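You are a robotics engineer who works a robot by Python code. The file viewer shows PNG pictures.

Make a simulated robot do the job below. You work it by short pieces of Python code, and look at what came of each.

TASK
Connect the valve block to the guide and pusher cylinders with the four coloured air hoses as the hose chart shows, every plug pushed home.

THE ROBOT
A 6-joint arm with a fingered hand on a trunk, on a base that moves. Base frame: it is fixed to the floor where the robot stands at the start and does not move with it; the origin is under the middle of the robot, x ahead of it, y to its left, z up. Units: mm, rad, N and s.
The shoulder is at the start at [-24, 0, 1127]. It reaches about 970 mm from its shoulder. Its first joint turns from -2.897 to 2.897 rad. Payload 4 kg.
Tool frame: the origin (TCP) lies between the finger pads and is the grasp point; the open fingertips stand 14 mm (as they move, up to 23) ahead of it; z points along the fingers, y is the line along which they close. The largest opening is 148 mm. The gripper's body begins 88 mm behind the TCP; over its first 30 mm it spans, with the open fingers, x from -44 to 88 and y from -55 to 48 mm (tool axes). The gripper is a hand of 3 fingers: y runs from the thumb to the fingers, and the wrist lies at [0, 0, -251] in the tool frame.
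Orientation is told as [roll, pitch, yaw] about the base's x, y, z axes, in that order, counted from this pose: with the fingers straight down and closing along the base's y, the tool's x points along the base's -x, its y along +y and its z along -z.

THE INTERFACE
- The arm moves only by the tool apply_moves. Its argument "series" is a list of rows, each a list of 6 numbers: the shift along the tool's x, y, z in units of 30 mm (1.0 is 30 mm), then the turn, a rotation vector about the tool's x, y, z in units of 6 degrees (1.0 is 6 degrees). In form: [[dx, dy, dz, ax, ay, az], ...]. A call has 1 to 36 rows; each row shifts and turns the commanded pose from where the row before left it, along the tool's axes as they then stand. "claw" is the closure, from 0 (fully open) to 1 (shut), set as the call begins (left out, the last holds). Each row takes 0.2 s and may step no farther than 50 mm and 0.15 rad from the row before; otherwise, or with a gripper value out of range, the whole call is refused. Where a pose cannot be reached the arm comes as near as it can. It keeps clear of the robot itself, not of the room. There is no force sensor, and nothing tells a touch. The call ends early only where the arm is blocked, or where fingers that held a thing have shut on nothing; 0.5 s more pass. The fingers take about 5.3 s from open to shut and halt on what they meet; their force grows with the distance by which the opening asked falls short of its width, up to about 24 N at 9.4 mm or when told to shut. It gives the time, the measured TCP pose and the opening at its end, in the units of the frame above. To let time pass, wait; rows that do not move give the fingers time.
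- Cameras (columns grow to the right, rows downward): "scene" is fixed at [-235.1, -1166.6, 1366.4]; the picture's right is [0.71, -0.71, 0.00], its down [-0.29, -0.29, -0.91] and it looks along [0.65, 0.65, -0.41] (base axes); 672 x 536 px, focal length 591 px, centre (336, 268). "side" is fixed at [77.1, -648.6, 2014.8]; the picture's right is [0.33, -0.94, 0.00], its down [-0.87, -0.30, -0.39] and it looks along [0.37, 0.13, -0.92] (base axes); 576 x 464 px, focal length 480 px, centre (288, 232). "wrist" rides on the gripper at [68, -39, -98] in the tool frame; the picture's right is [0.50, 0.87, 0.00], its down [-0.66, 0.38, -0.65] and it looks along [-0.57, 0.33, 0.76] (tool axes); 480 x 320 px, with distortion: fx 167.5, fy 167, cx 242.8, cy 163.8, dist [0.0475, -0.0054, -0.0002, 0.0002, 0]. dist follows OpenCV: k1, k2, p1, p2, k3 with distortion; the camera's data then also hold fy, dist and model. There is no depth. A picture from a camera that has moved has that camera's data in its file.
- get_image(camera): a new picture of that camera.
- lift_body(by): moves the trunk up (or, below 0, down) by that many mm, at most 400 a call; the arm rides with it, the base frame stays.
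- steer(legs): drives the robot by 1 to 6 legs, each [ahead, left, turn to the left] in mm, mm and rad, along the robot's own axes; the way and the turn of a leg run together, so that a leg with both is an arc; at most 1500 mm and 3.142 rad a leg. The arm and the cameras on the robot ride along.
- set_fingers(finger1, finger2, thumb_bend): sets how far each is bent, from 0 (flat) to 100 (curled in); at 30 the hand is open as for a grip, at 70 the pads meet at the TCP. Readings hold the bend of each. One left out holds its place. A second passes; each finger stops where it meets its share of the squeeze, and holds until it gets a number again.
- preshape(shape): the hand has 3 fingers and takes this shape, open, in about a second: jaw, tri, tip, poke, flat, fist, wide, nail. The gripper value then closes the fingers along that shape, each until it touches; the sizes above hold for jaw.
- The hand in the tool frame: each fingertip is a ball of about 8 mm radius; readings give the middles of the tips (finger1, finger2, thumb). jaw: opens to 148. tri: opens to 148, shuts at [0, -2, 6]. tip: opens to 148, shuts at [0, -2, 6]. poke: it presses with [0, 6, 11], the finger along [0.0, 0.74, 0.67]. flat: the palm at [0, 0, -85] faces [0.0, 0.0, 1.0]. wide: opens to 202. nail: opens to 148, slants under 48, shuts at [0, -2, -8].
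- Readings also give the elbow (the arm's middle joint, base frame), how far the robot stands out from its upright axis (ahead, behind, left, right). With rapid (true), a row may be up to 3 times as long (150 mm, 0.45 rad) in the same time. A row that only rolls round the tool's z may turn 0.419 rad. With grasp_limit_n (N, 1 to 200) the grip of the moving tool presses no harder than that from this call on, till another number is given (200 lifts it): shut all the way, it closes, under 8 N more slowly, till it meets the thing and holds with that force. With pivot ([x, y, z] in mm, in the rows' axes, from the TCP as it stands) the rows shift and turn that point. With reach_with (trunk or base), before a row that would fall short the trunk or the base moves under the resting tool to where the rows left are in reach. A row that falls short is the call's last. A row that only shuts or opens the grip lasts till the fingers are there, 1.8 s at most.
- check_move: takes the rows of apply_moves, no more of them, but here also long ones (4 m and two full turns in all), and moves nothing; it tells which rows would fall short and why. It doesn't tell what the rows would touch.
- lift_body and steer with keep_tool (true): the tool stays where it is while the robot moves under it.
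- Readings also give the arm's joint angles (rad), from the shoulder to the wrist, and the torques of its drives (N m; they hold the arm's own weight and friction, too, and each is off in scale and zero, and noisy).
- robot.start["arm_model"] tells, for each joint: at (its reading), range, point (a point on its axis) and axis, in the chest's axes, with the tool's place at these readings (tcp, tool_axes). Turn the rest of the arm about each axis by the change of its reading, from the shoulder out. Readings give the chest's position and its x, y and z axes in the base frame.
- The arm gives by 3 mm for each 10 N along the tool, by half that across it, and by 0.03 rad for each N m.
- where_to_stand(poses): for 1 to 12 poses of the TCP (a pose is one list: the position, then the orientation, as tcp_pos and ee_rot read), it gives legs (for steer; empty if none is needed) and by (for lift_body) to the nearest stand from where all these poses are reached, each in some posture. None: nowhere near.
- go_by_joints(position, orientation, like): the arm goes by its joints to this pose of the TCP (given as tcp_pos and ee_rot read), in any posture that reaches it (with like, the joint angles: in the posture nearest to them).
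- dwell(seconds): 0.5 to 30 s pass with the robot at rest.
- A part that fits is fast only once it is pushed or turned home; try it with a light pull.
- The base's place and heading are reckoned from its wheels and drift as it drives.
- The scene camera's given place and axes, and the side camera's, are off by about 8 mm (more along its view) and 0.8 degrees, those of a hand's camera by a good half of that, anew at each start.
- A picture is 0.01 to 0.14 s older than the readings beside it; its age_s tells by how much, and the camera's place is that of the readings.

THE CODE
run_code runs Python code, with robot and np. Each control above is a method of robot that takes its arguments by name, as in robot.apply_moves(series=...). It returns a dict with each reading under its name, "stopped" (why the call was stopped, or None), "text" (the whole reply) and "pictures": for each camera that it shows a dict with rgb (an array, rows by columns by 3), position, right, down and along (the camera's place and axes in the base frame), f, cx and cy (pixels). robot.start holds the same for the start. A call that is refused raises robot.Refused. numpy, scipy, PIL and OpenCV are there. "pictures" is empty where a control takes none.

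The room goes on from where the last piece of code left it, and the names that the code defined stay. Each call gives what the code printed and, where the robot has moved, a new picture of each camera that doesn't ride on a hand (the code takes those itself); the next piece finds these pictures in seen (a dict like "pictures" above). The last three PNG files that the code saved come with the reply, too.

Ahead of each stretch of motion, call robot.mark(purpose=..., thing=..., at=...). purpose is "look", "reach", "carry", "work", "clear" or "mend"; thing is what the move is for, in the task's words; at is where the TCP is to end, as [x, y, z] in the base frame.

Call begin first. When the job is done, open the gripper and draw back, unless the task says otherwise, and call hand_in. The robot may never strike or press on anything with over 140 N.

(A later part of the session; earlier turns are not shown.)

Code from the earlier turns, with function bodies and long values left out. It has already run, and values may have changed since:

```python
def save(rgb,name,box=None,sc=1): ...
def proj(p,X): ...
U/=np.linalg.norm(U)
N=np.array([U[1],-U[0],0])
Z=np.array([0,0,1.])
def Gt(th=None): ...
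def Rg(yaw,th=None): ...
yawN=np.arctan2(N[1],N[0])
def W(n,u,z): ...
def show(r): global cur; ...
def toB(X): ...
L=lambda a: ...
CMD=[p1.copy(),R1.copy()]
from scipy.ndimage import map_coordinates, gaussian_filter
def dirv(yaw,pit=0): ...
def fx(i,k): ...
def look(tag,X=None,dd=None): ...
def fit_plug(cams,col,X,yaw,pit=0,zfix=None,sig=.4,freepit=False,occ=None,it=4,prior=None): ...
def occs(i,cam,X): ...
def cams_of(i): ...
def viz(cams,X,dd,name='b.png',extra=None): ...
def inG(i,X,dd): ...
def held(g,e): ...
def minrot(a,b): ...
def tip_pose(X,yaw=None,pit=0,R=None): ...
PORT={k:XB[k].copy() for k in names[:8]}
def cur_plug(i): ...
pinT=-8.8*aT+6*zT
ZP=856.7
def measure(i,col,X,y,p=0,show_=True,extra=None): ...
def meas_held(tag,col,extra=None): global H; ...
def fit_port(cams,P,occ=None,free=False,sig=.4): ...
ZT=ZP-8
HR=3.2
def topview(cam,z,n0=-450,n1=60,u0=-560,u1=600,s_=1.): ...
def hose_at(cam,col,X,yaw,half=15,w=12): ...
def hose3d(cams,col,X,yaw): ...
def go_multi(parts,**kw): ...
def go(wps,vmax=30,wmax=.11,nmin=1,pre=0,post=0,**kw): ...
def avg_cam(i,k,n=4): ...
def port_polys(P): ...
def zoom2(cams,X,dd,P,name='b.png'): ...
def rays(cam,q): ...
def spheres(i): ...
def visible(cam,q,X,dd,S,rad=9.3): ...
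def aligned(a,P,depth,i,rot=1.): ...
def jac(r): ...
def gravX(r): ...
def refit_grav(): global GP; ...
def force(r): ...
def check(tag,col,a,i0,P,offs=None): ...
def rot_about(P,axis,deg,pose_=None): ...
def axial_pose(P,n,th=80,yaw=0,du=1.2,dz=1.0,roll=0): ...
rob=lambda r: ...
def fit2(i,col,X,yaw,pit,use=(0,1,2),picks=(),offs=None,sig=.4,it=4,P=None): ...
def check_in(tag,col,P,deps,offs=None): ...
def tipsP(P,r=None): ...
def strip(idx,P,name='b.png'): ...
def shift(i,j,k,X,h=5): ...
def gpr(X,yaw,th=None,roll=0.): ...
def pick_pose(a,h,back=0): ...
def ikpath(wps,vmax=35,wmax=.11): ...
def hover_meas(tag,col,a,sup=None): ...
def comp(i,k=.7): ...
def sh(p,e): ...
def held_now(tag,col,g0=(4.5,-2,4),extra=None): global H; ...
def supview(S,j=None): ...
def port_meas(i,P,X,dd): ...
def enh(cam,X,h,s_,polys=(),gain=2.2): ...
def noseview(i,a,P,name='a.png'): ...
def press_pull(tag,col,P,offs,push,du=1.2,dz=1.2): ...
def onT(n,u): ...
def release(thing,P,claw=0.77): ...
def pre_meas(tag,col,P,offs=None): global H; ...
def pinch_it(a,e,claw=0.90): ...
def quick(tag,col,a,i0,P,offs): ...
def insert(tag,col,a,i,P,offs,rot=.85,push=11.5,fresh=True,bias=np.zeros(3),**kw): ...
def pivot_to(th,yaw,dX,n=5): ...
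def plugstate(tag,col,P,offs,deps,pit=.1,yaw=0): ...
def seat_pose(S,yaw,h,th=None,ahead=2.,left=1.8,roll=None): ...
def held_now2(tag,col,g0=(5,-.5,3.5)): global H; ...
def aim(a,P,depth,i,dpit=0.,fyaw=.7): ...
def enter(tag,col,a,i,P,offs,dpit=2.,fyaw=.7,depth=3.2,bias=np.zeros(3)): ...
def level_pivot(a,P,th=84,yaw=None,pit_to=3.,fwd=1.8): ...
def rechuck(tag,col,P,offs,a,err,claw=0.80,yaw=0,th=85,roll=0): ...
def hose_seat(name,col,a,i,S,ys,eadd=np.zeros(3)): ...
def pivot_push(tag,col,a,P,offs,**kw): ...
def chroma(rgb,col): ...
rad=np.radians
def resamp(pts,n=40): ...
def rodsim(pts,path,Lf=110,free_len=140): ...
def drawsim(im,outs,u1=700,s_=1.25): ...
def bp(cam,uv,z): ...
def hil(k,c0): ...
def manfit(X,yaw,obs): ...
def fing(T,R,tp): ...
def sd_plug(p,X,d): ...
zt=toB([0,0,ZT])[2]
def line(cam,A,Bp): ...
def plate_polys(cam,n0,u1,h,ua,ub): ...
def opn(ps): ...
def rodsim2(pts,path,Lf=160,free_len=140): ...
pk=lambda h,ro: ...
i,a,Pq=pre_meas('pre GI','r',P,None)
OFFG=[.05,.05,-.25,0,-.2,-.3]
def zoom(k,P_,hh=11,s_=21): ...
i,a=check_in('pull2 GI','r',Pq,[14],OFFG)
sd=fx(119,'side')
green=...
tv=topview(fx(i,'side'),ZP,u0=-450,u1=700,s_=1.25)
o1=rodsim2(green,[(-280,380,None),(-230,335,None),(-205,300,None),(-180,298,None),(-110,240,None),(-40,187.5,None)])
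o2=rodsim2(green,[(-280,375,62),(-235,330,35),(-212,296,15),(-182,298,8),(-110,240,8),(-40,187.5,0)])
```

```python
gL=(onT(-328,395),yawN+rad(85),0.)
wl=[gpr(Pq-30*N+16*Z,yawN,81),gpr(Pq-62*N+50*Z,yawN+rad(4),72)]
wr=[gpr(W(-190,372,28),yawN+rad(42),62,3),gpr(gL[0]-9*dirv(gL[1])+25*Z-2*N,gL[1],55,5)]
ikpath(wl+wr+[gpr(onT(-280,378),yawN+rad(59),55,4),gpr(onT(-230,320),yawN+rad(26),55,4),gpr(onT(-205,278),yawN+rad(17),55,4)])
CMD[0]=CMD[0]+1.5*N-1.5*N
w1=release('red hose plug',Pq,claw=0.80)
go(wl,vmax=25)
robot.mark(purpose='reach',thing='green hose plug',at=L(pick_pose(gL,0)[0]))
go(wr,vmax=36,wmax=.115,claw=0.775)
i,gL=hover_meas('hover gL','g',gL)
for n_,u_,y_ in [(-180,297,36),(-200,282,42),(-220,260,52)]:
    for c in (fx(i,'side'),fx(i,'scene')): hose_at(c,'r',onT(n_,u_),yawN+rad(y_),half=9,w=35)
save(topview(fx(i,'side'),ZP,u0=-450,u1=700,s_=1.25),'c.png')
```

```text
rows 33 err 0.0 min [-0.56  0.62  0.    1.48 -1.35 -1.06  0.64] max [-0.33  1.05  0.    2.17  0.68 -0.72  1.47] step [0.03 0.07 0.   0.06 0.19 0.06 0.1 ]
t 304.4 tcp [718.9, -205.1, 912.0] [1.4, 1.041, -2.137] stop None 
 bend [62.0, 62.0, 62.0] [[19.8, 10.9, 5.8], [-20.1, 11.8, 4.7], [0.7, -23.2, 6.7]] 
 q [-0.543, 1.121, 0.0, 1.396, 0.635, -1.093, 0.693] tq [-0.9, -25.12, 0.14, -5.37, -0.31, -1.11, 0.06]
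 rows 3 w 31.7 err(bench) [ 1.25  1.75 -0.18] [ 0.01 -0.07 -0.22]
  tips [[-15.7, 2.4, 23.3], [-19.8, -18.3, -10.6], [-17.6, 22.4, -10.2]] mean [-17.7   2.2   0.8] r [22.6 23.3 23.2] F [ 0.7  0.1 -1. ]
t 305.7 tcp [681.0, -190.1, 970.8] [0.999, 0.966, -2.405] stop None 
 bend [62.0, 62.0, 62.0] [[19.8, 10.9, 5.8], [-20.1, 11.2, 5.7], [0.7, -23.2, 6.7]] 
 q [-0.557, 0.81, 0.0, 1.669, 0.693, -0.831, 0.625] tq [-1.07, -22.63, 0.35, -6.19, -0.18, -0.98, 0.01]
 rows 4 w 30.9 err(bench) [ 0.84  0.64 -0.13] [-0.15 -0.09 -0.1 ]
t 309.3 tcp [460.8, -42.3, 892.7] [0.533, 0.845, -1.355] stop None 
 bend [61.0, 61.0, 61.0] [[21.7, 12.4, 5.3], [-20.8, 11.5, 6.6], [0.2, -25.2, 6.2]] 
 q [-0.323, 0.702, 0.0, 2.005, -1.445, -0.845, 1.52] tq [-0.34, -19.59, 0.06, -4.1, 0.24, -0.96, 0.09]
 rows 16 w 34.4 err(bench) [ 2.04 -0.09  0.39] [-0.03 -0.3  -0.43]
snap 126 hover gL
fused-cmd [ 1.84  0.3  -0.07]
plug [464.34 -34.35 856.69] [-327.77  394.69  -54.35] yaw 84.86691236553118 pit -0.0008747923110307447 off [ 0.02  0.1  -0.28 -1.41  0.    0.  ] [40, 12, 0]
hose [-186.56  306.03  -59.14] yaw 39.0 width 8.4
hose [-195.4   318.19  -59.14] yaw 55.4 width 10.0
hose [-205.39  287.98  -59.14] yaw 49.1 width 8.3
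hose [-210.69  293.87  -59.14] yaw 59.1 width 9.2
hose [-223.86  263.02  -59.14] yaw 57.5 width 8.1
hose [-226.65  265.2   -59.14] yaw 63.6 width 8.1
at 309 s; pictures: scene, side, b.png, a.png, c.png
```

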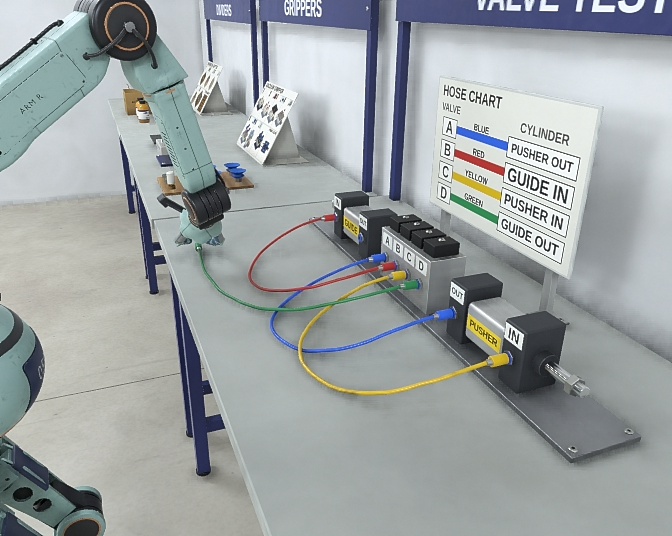

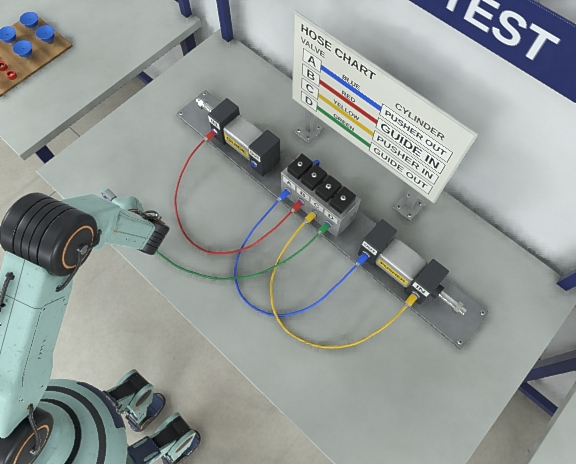

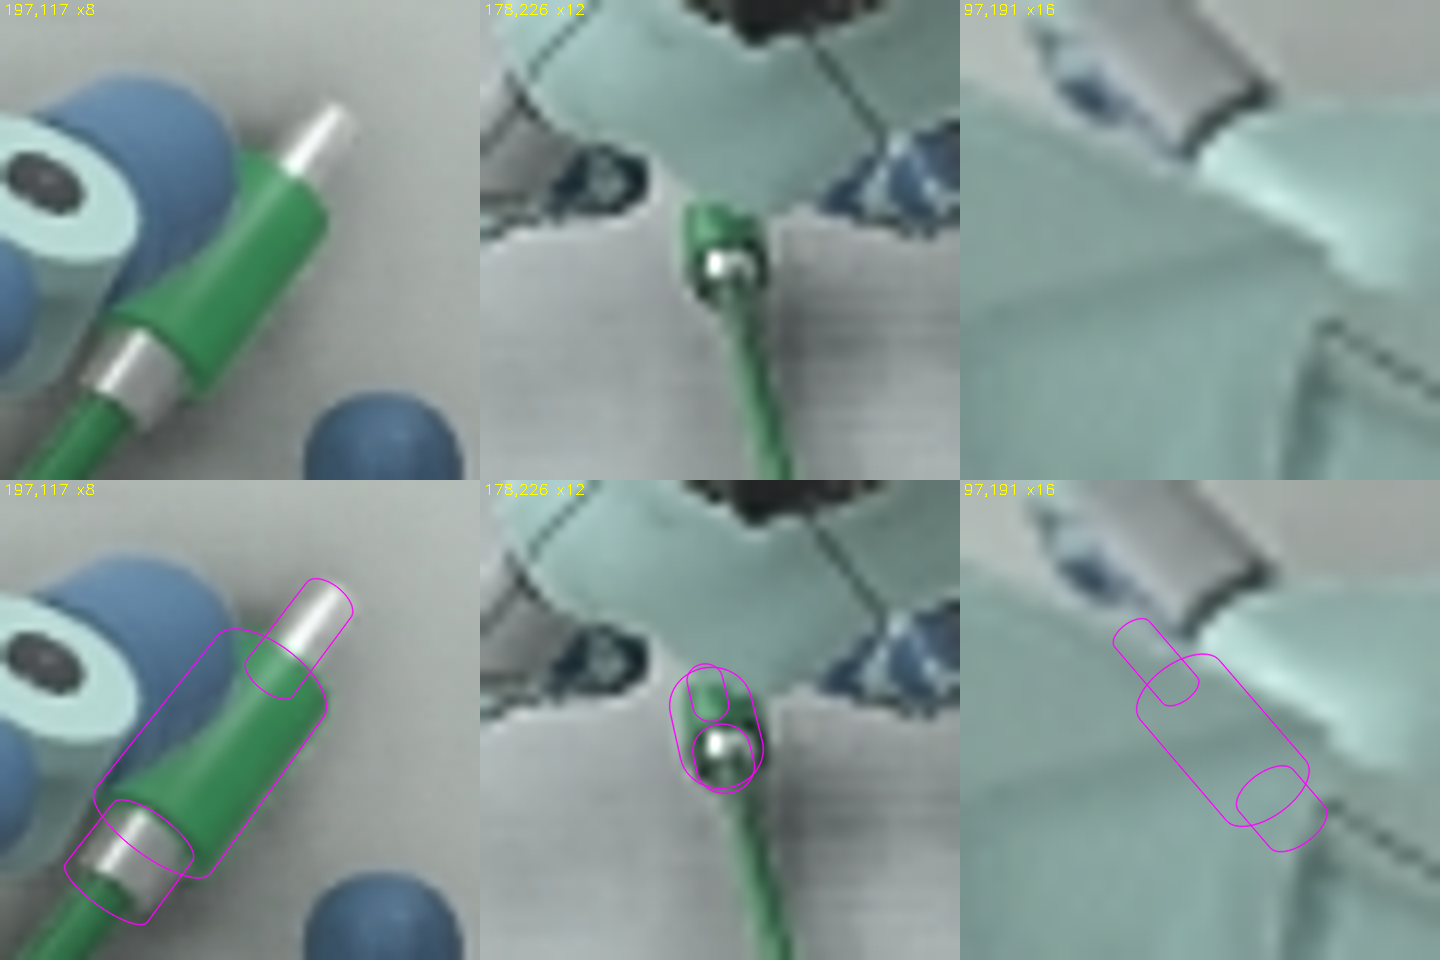

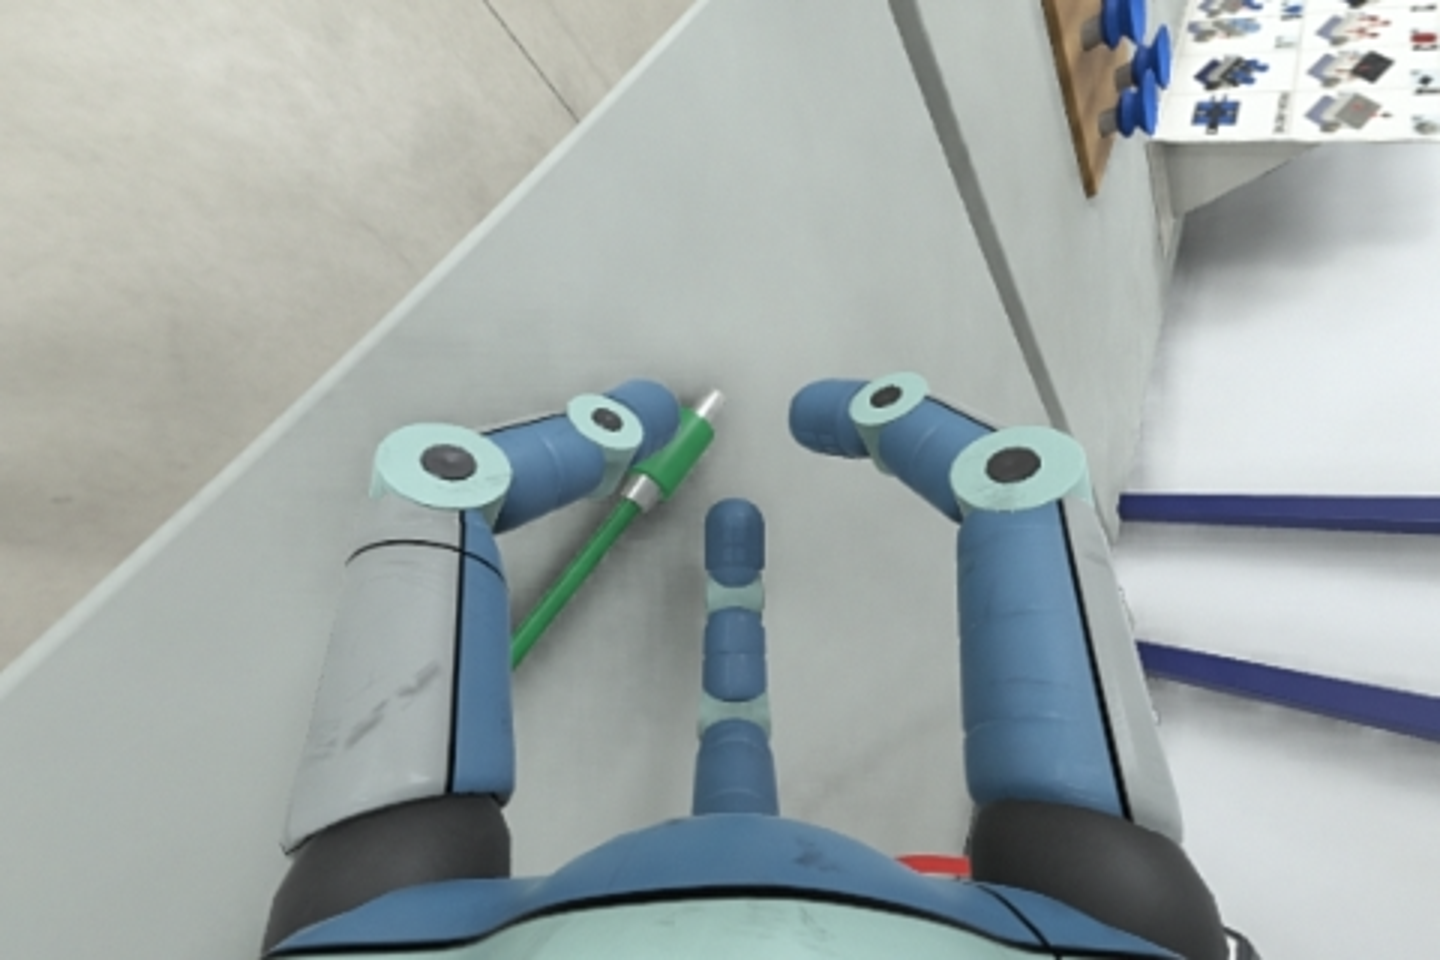

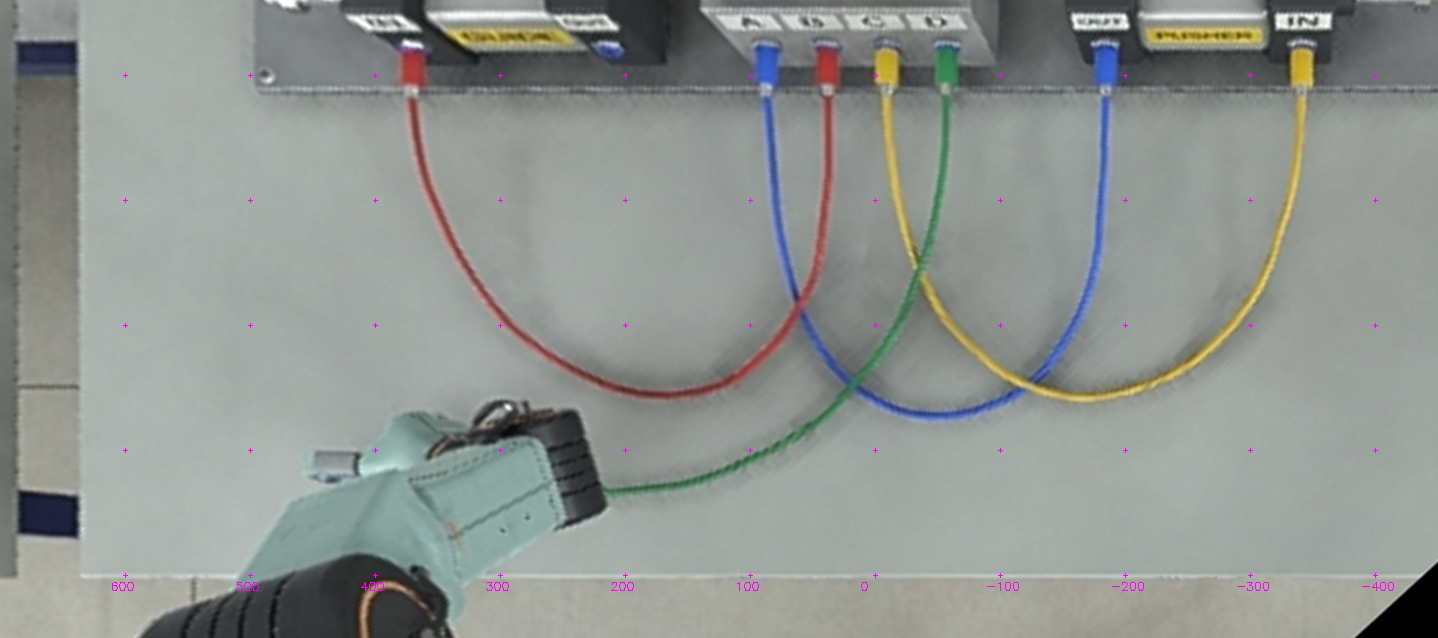

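```python
e=comp(i,.9)+.6*U
pk=lambda h,ro:sh(gpr(gL[0]-5.2*dirv(gL[1])+h*Z,gL[1]-rad(1),55,ro),e)
go([pk(6.8,5.5)],nmin=4);print(force(cur))
go([pk(-1.0,7)],nmin=4,post=2,claw=0.895,grasp_limit_n=4);print(force(cur))
print(((np.array(cur['fingertips'])-pinT)@Gt()).round(1).tolist())
P=W(-2,187.8,-.4)
robot.mark(purpose='carry',thing='green hose plug',at=L(gpr(onT(-208,286),yawN+rad(20),55)[0]))
wps1=[sh(gpr(onT(-322,389.5)+2.2*Z,yawN+rad(82),55,6),e)]
wps=[sh(gpr(onT(-280,370)+2.0*Z,yawN+rad(58),55,5),e),sh(gpr(onT(-234,303)+0.2*Z,yawN+rad(23),55,4),e)]
go_multi([(wps1,8,.1,1),(wps,28,.11,1)]);print(force(cur))
i,a=held_now2('before hose','g',g0=(4.5,0,-.5))
cams=cams_of(i)
def hose3(cams,col,X,yaw,half=6):
    d=dirv(yaw);l=np.cross(Z,d);A_=[];b_=[];ys_=[]
    for c in cams:
        Y,y=hose_at(c,col,X,yaw,half=half,w=18);nn=np.cross(dirv(y),Y-c['position']);nn/=np.linalg.norm(nn);A_.append([nn@l,nn[2]]);b_.append(nn@(Y-np.array([X[0],X[1],ZT+HR])))
    x=np.linalg.lstsq(np.array(A_),np.array(b_),rcond=None)[0];Y=np.array([X[0],X[1],ZT+HR])+x[0]*l+x[1]*Z;print('  3D',toB(Y),'lift %.1f'%x[1],np.array(A_)@x-b_);return Y
for n_,u_,y_ in [(-186,306,39),(-206,288,49),(-224,263,57)]:
    try: hose3(cams[:2],'r',onT(n_,u_),yawN+rad(y_))
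    except Exception as ex: print(ex)
```

```text
t 310.4 tcp [463.7, -39.5, 874.5] [0.514, 0.847, -1.387] stop None 
 bend [61.0, 61.0, 61.0] [[21.7, 12.4, 5.3], [-19.9, 13.0, 5.5], [0.2, -25.2, 6.2]] 
 q [-0.328, 0.745, 0.0, 1.988, -1.408, -0.84, 1.497] tq [-0.7, -20.01, 0.32, -3.27, 0.35, -0.81, 0.0]
 rows 4 w 34.3 err(bench) [2.58 1.06 0.35] [-0.41 -0.14 -0.31]
[ 0.33 -0.03 -0.6 ]
t 311.7 tcp [464.7, -40.3, 867.6] [0.495, 0.867, -1.403] stop None 
 bend [70.0, 67.0, 65.0] [[8.5, 4.7, 3.1], [-10.2, 11.8, 3.8], [0.5, -16.5, 4.5]] 
 q [-0.321, 0.77, 0.0, 1.972, -1.419, -0.855, 1.513] tq [-1.03, -17.71, 0.34, -2.62, 0.0, -0.62, 0.14]
 rows 6 w 18.4 err(bench) [3.54 0.76 1.28] [-0.02 -0.4  -0.4 ]
[-0.91  1.46 -3.33]
[[5.5, 0.2, 17.9], [0.6, -15.3, 6.2], [-0.9, 14.5, 1.5]]
t 315.0 tcp [513.2, -157.9, 866.9] [0.553, 0.833, -2.415] stop None 
 bend [69.0, 66.0, 66.0] [[9.5, 5.8, 4.2], [-12.0, 9.9, 4.8], [-0.4, -15.6, 5.9]] 
 q [-0.466, 0.717, 0.0, 2.194, 0.073, -0.852, 1.045] tq [-0.48, -18.35, 0.18, -2.7, 0.06, -0.7, 0.04]
 rows 14 w 16.2 err(bench) [ 1.96 -0.2  -0.68] [-0.3  -0.13 -0.02]
[ 0.58 -0.05 -1.71]
snap 127 before hose
fused-cmd [ 2.25 -0.08  0.57] tips G [[7.1, -0.3, 18.7], [0.4, -14.6, 3.5], [0.2, 13.3, 0.6]]
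plug [ 520.76 -159.63  855.58] [-225.67  302.75  -55.46] yaw 22.264341228379532 pit -2.984960421713724 off [ 0.03 -0.   -0.22  0.11  0.11 -0.14] [29, 3, 2]
fit2 c [-226.6   302.62  -54.35] tip [-202.69  314.    -53.23] yaw 25.5 pit 2.4 sd [0.87 1.16] off [ 0.38  0.13 -0.15  0.29 -0.2  -0.22] [36, 20, 10, 7] cost 11
in G [ 6.51 -2.11  0.31] yaw 2.7 pit 11.2 tip [32.48 -0.87  5.46]
tips along,left,up [[4.3, 0.5, 18.0], [-5.9, -12.4, 3.6], [-5.4, 15.6, 2.5]] z-ZP [18.1  3.3  2.3] -0.0
hose [-190.74  311.85  -59.14] yaw 3.0 width 22.2
hose [-195.01  317.13  -59.14] yaw 47.0 width 7.3
  3D [-191.73  313.07  -54.71] lift 4.4 [0. 0.]
hose [-198.53  281.5   -59.14] yaw 105.7 width 6.8
hose [-211.03  292.37  -59.14] yaw 60.1 width 8.5
  3D [-207.29  289.12  -51.7 ] lift 7.4 [0. 0.]
hose [-214.13  256.59  -59.14] yaw 56.3 width 6.6
hose [-226.6   264.69  -59.14] yaw 63.2 width 8.3
  3D [-222.66  262.13  -50.29] lift 8.9 [0. 0.]
at 315 s; pictures: scene, side, a.png, b.png
```

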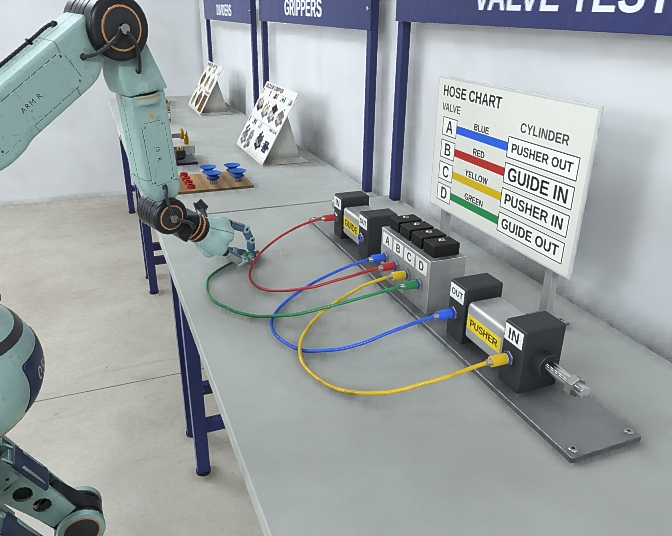

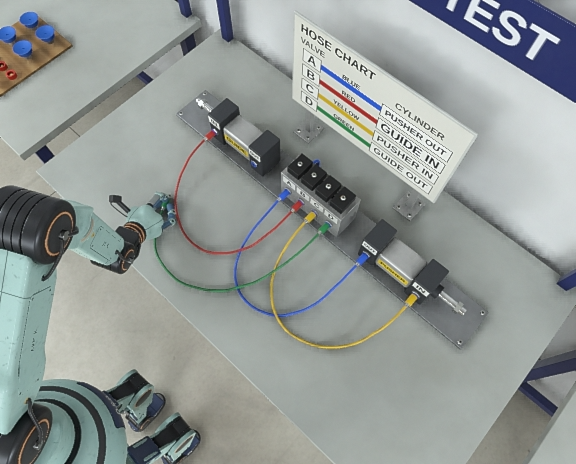

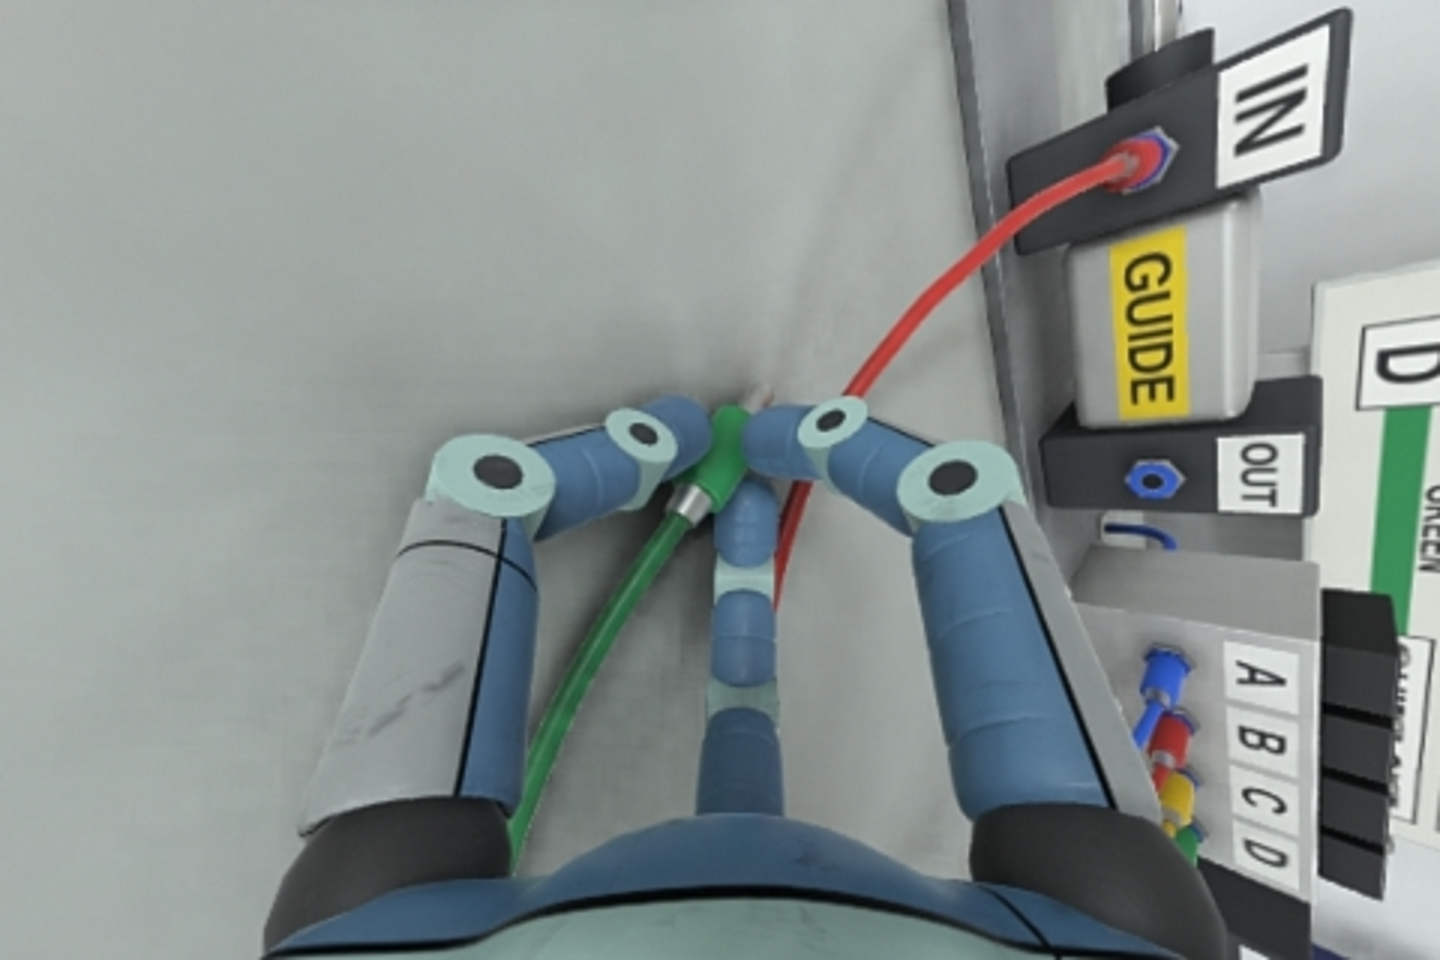

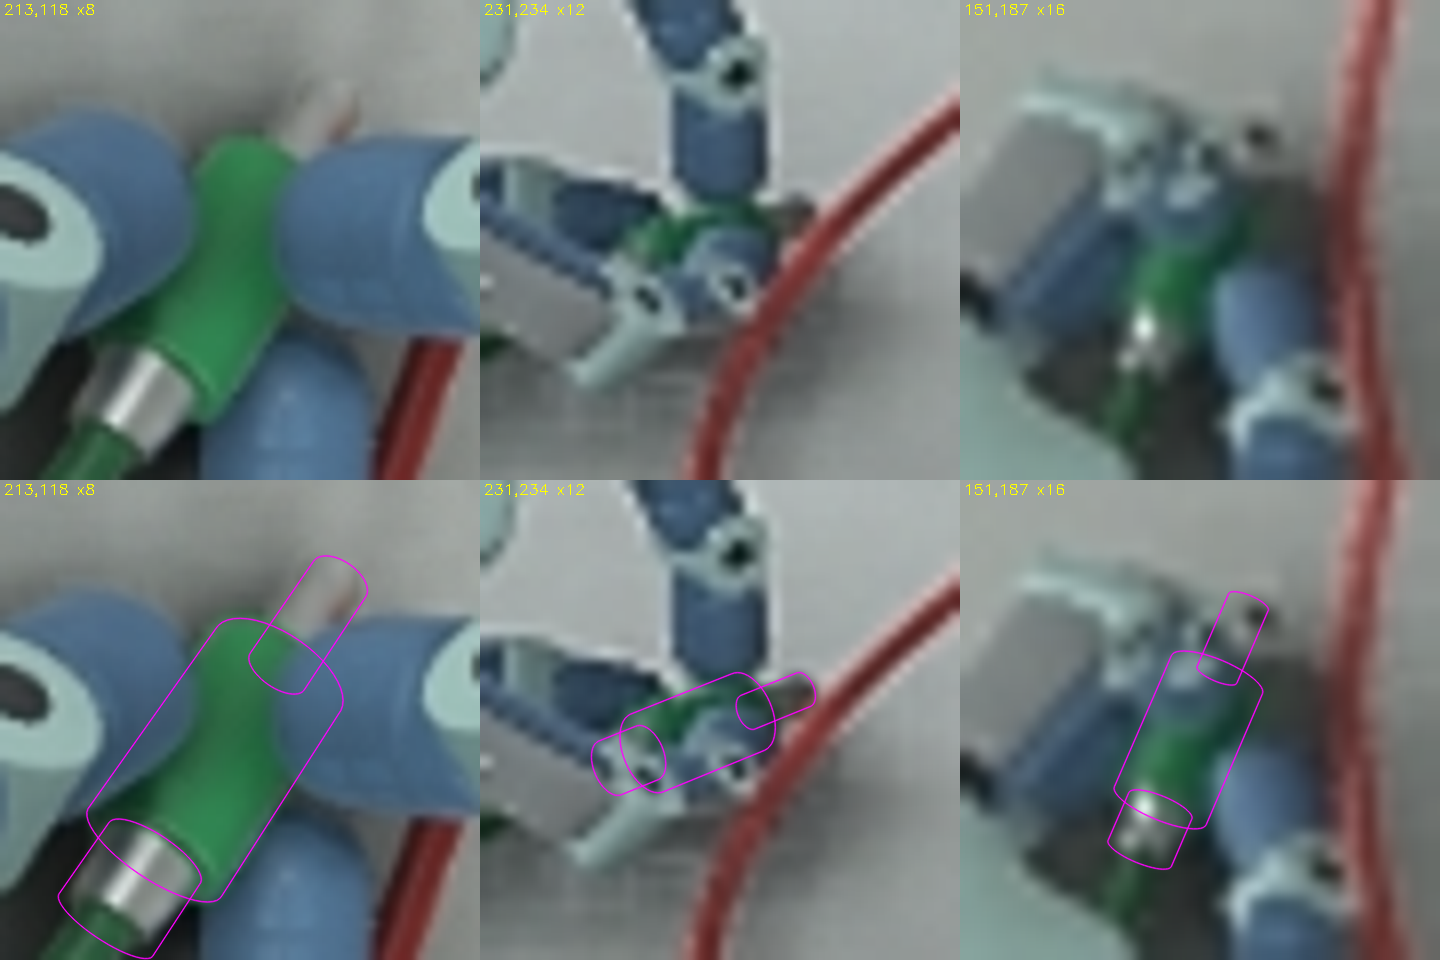

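```python
w_=cams[0];ch=chroma(w_['rgb'],'r');pts=[]
for row,c0 in [(100,310),(115,296),(128,287),(163,267),(170,264),(178,263)]:
    xs=np.arange(c0-9,c0+10);v=np.clip(ch[row,xs]/ch[row,xs].max()-.3,0,.35);uv=((v*xs).sum()/v.sum()+.5,row+.5)
    zs=np.arange(0,60,.5);A0=bp(w_,uv,ZT);dv=(w_['position']-A0);dv/=dv[2];Xs=A0+np.outer(zs,dv);o=[]
    for c in (fx(126,'scene'),fx(126,'side')):
        q=proj(c,Xs);v=map_coordinates(chroma(c['rgb'],'r'),[q[:,1]-.5,q[:,0]-.5],order=1);v=np.clip(v/v.max()-.4,0,.3);z=(v*zs).sum()/v.sum();o.append(A0+z*dv)
    print(np.round(uv,1),[toB(x)[:2].round(1).tolist()+[round(x[2]-ZT-HR,1)] for x in o]);pts.append(.6*o[0]+.4*o[1])
pts=np.array([toB(p) for p in pts]);cf=np.polyfit(pts[:,1],pts[:,0],3);cz=np.polyfit(pts[:,1],pts[:,2],2)
for u_ in (300,290,280,270,260): print(u_,np.polyval(cf,u_).round(1),np.degrees(np.arctan2(1,np.polyval(np.polyder(cf),u_))).round(0),(np.polyval(cz,u_)-zt-HR).round(1))
for n_,u_,y_ in [(-186,306,39),(-206,288,49),(-215,277,53),(-224,263,57),(-238,238,66),(-250,205,78),(-255,170,90)]: hose3([fx(126,'scene'),fx(126,'side')],'r',onT(n_,u_),yawN+rad(y_))
```

```text
[309.4 100.5] [[-147.7, 321.6, np.float64(31.3)], [-145.9, 321.4, np.float64(30.5)]]
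[296.8 115.5] [[-165.1, 313.2, np.float64(25.8)], [-163.7, 313.0, np.float64(24.9)]]
[286.8 128.5] [[-178.4, 305.7, np.float64(21.2)], [-177.5, 305.5, np.float64(20.6)]]
[267.3 163.5] [[-206.8, 283.4, np.float64(12.2)], [-206.5, 283.3, np.float64(12.0)]]
[264.9 170.5] [[-211.1, 278.4, np.float64(11.0)], [-211.0, 278.4, np.float64(10.9)]]
[262.7 178.5] [[-215.6, 272.6, np.float64(9.8)], [-215.7, 272.6, np.float64(9.9)]]
300 -186.7 35.0 18.2
290 -199.7 41.0 14.1
280 -209.7 49.0 11.3
270 -217.4 57.0 9.5
260 -223.0 64.0 9.0
hose [-194.95  317.06  -59.14] yaw 47.5 width 7.5
hose [-186.25  306.31  -59.14] yaw 38.9 width 8.4
  3D [-183.44  302.84  -43.38] lift 15.8 [-0. -0.]
hose [-211.39  292.68  -59.14] yaw 59.3 width 8.8
hose [-205.68  287.72  -59.14] yaw 49.1 width 8.3
  3D [-203.52  285.84  -44.17] lift 15.0 [-0. -0.]
hose [-218.84  279.9   -59.14] yaw 60.4 width 8.3
hose [-214.53  276.65  -59.14] yaw 53.5 width 8.2
  3D [-213.22  275.66  -48.27] lift 10.9 [ 0. -0.]
hose [-226.85  264.85  -59.14] yaw 63.8 width 7.8
hose [-223.94  262.96  -59.14] yaw 57.5 width 8.0
  3D [-223.1   262.42  -50.35] lift 8.8 [0. 0.]
hose [-239.03  238.46  -59.14] yaw 66.3 width 7.4
hose [-237.82  237.92  -59.14] yaw 62.9 width 8.0
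  3D [-237.59  237.82  -55.23] lift 3.9 [-0. -0.]
hose [-250.81  205.17  -59.14] yaw 76.4 width 6.9
hose [-250.96  205.2   -59.14] yaw 74.8 width 8.0
  3D [-250.86  205.18  -62.21] lift -3.1 [ 0. -0.]
hose [-254.49  170.    -59.14] yaw 92.6 width 8.2
hose [-255.28  170.    -59.14] yaw 91.1 width 8.1
  3D [-255.58  170.    -57.3 ] lift 1.8 [ 0. -0.]
at 315 s; pictures: none, as the robot has not moved
```

```python
S=onT(-218.6,268);ys=yawN+rad(16);e=W(1.9,0,0)-W(0,0,0)
robot.mark(purpose='carry',thing='green hose plug',at=L(seat_pose(S,ys,0,55)[0]))
mid=[sh(gpr(onT(-229,297)+18*Z,yawN+rad(21),58,4),e)]
go_multi([(mid+[sh(seat_pose(S,ys,22,57,-.5,2.0,4),e)],16,.11,4),([sh(seat_pose(S,ys,-2.2,55,-.5,2.0,3.5),e)],30,.11,3)]);print(force(cur))
i,a=held_now2('on hose gL','g')
```

```text
t 316.9 tcp [514.6, -191.2, 868.8] [0.563, 0.834, -2.535] stop None 
 bend [66.0, 66.0, 66.0] [[12.7, 6.9, 6.1], [-12.7, 10.0, 5.8], [-1.0, -14.3, 5.4]] 
 q [-0.45, 0.721, 0.0, 2.19, 0.194, -0.864, 1.026] tq [-0.63, -14.95, 0.31, -0.92, 0.3, 0.39, 0.06]
 rows 7 w 14.7 err(bench) [1.67 1.91 3.67] [ 0.01 -0.31 -0.31]
[ 0.16 -0.94 -6.75]
snap 128 on hose gL
fused-cmd [1.58 1.91 3.09] tips G [[10.3, 0.4, 20.9], [1.0, -15.0, 2.6], [-0.2, 11.9, 1.0]]
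plug [ 523.32 -193.95  860.97] [-209.51  272.37  -50.07] yaw 14.935262291301926 pit -8.068102206328138 off [-0.    0.05  0.13  0.04 -0.25 -0.13] [33, 5, 3]
fit2 c [-209.99  272.07  -49.74] tip [-184.95  280.72  -50.44] yaw 19.1 pit -1.5 sd [0.7  0.87] off [ 0.24  0.15  0.07  0.16 -0.33 -0.12] [43, 24, 11, 7] cost 8
in G [ 7.95 -2.1   5.1 ] yaw 3.3 pit 7.0 tip [34.21 -0.58  8.32]
tips along,left,up [[4.4, 1.3, 15.5], [-7.9, -12.4, -2.4], [-7.8, 14.6, -2.2]] z-ZP [19.9  2.4  2.6] 4.6
at 317 s; pictures: scene, side, a.png, b.png
```

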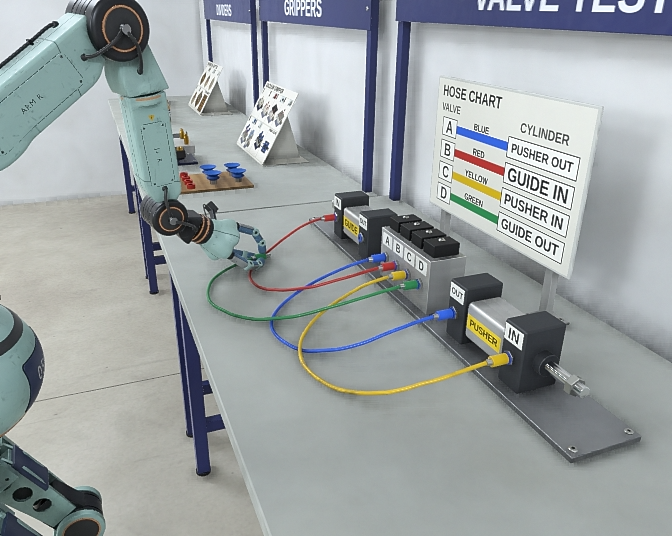

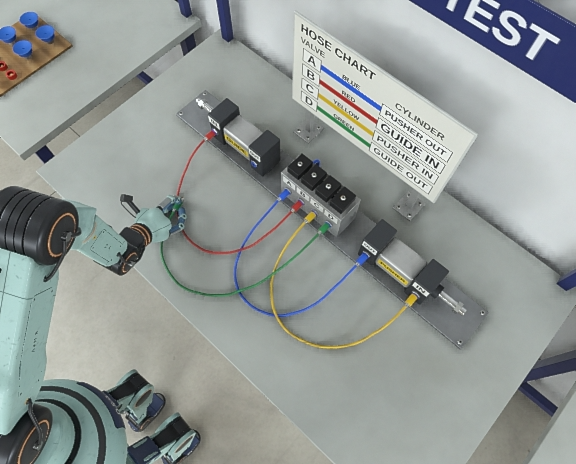

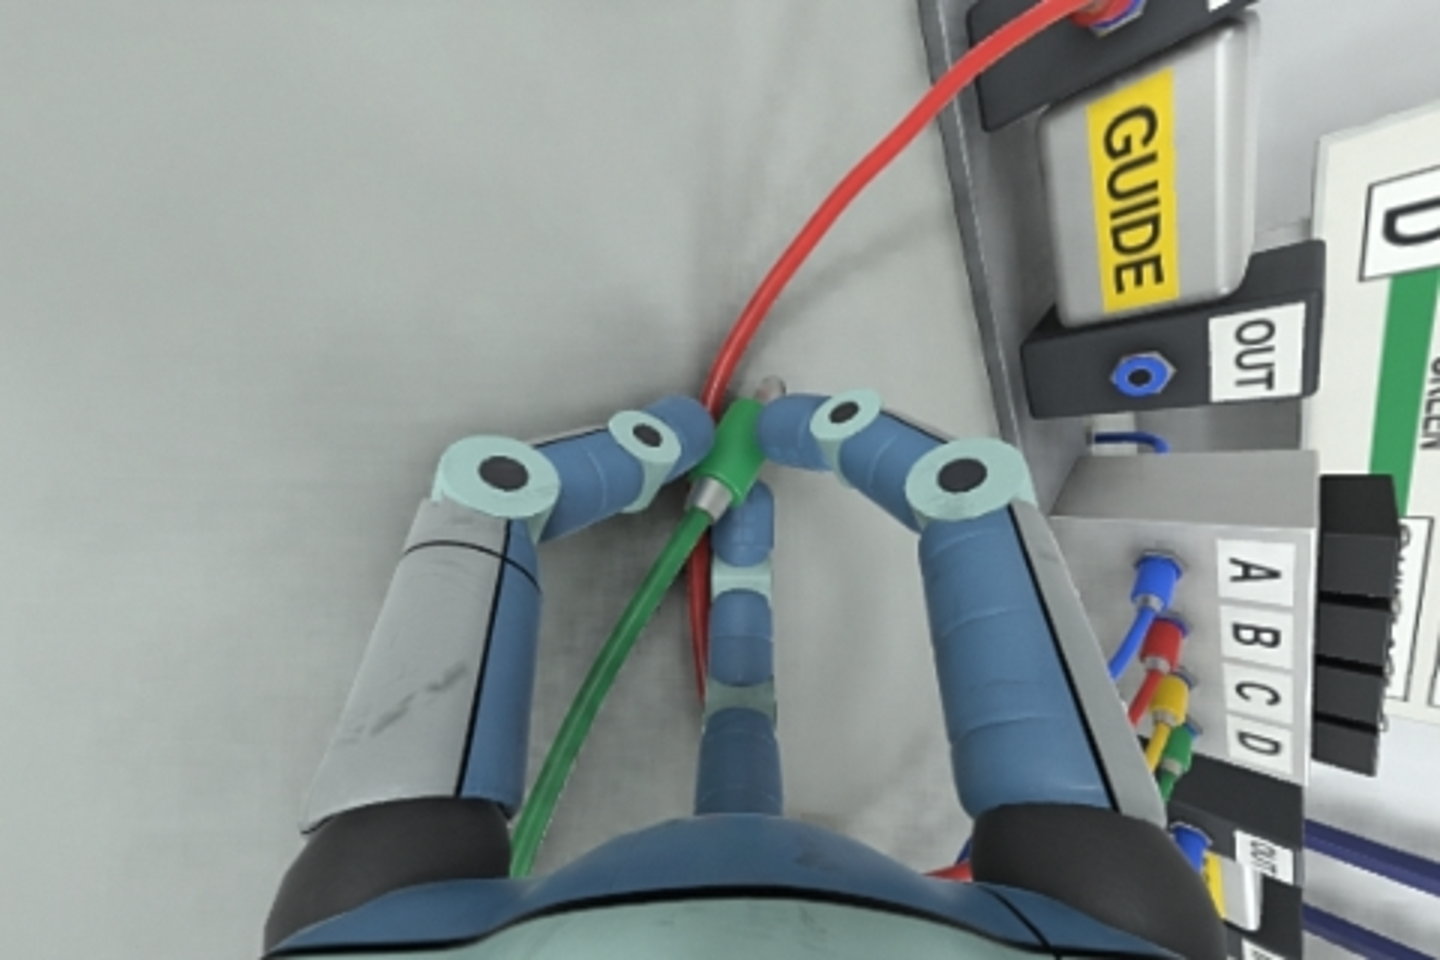

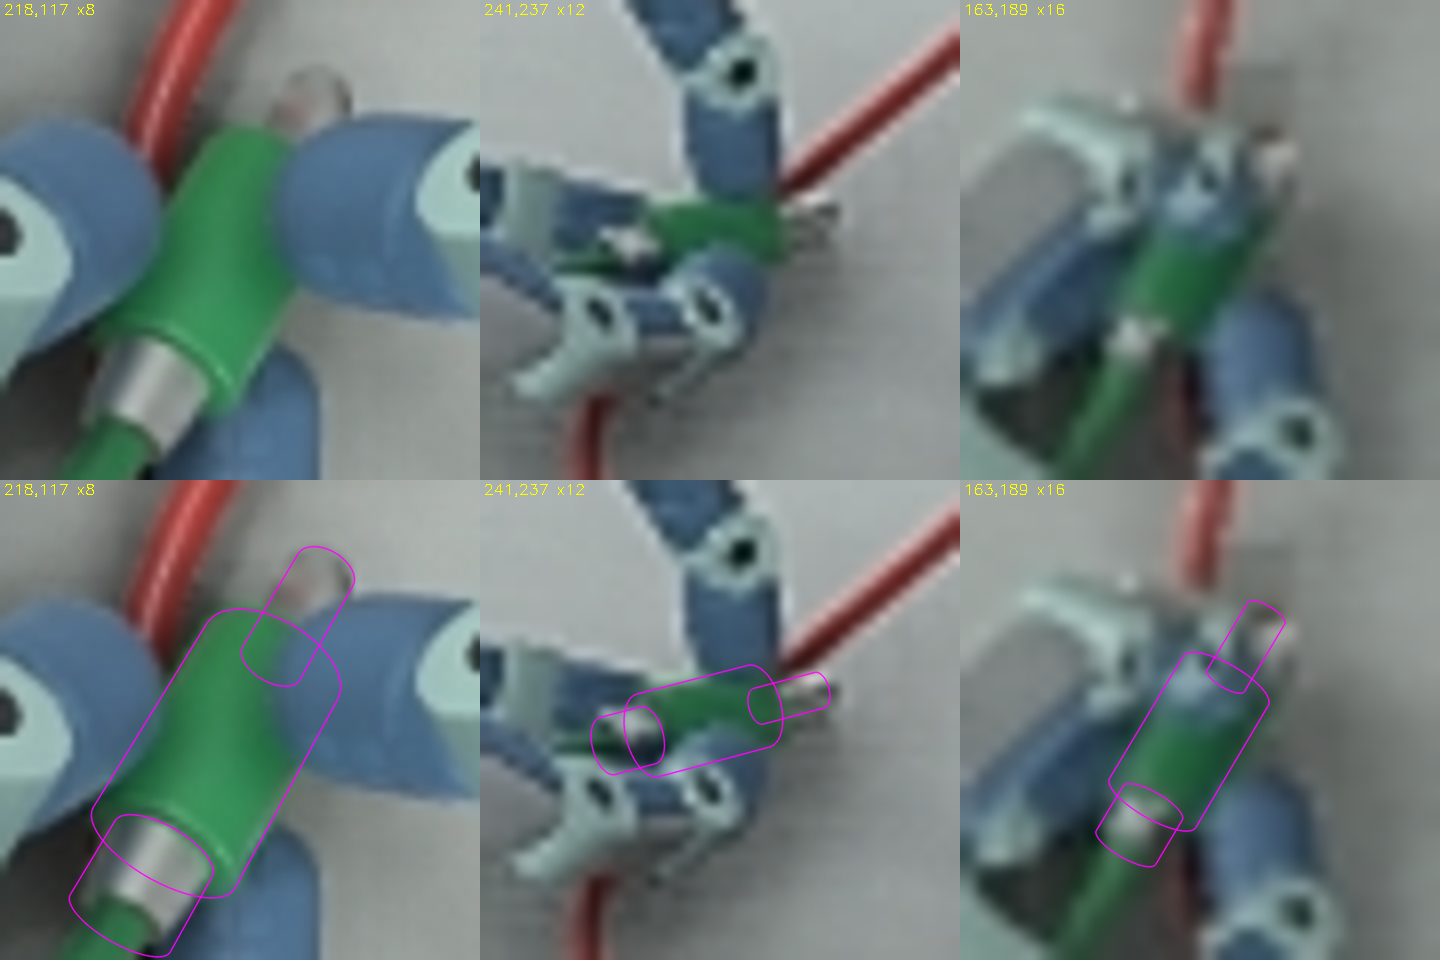

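```python
P=W(-2.1,187.9,-.4);print(toB(PORT['GO']))
H=held(np.array([7.9,-1.9,4.7]),dirv(rad(1.5),rad(7)))
e=W(1.3,0.2,0.2)-W(0,0,0)
wps=[gpr(onT(-211,268)+22*Z,yawN+rad(15),60,2.5),
     gpr(onT(-160,243)+37*Z,yawN+rad(8),65,1),
     gpr(onT(-85,198)+45*Z,yawN+rad(1),68,0),
     sh(tip_pose(P-7.5*N,R=Rg(yawN-rad(1),rad(68))),e)]
ikpath(wps)
robot.mark(purpose='carry',thing='green hose plug',at=L(wps[-1][0]))
go(wps,vmax=26,wmax=.11)
i,a,Pq=pre_meas('pre GO','g',P,None)
```

```text
[ -1.2  187.74  -0.63]
rows 8 err 0.0 min [-0.46  0.71  0.    1.77  0.2  -0.97  0.83] max [-0.31  0.85  0.    2.21  0.44 -0.83  1.02] step [0.04 0.03 0.   0.08 0.06 0.05 0.03]
t 319.5 tcp [640.1, -337.7, 910.1] [0.895, 0.935, -2.58] stop None 
 bend [67.0, 65.0, 66.0] [[12.7, 6.9, 6.1], [-14.9, 9.1, 5.4], [0.5, -16.3, 5.7]] 
 q [-0.307, 0.846, 0.0, 1.765, 0.447, -0.831, 0.826] tq [-0.42, -22.55, 0.21, -4.92, -0.21, -1.18, 0.06]
 rows 11 w 14.5 err(bench) [ 1.98 -1.7  -0.45] [ 0.06 -0.2  -0.27]
snap 129 pre GO
fused-cmd [ 2.15 -1.21  0.6 ] tips G [[10.3, 0.4, 20.9], [-0.3, -15.3, 0.7], [0.2, 14.4, 1.1]]
plug [ 648.04 -342.31  905.52] [-35.59 186.82  -5.52] yaw -1.3507779139144385 pit 10.778173402930689 off [-0.09  0.14  0.27 -0.14 -0.03 -0.37] [34, 10, 4]
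port [ 679.68 -353.25  911.48] [ -2.23 189.55   0.44] [9.2 4.5 2.3] off [-0.02  0.02 -0.29 -0.36 -0.12 -0.57] [(71, 34), (23, 4), (22, 0)]
fit2 c [-35.68 186.38  -6.  ] tip [ -9.71 186.28  -0.73] yaw -0.2 pit 11.5 sd [0.68 0.82] off [-0.29  0.6   0.32  0.07  0.03 -0.38] [45, 24, 14, 9] cost 11
in G [ 6.9  -1.76  3.78] yaw 1.0 pit 7.2 tip [33.18 -1.29  7.11]
tip-port [-7.48 -3.27 -1.17]
at 319 s; pictures: scene, side, a.png, b.png, c.png
```

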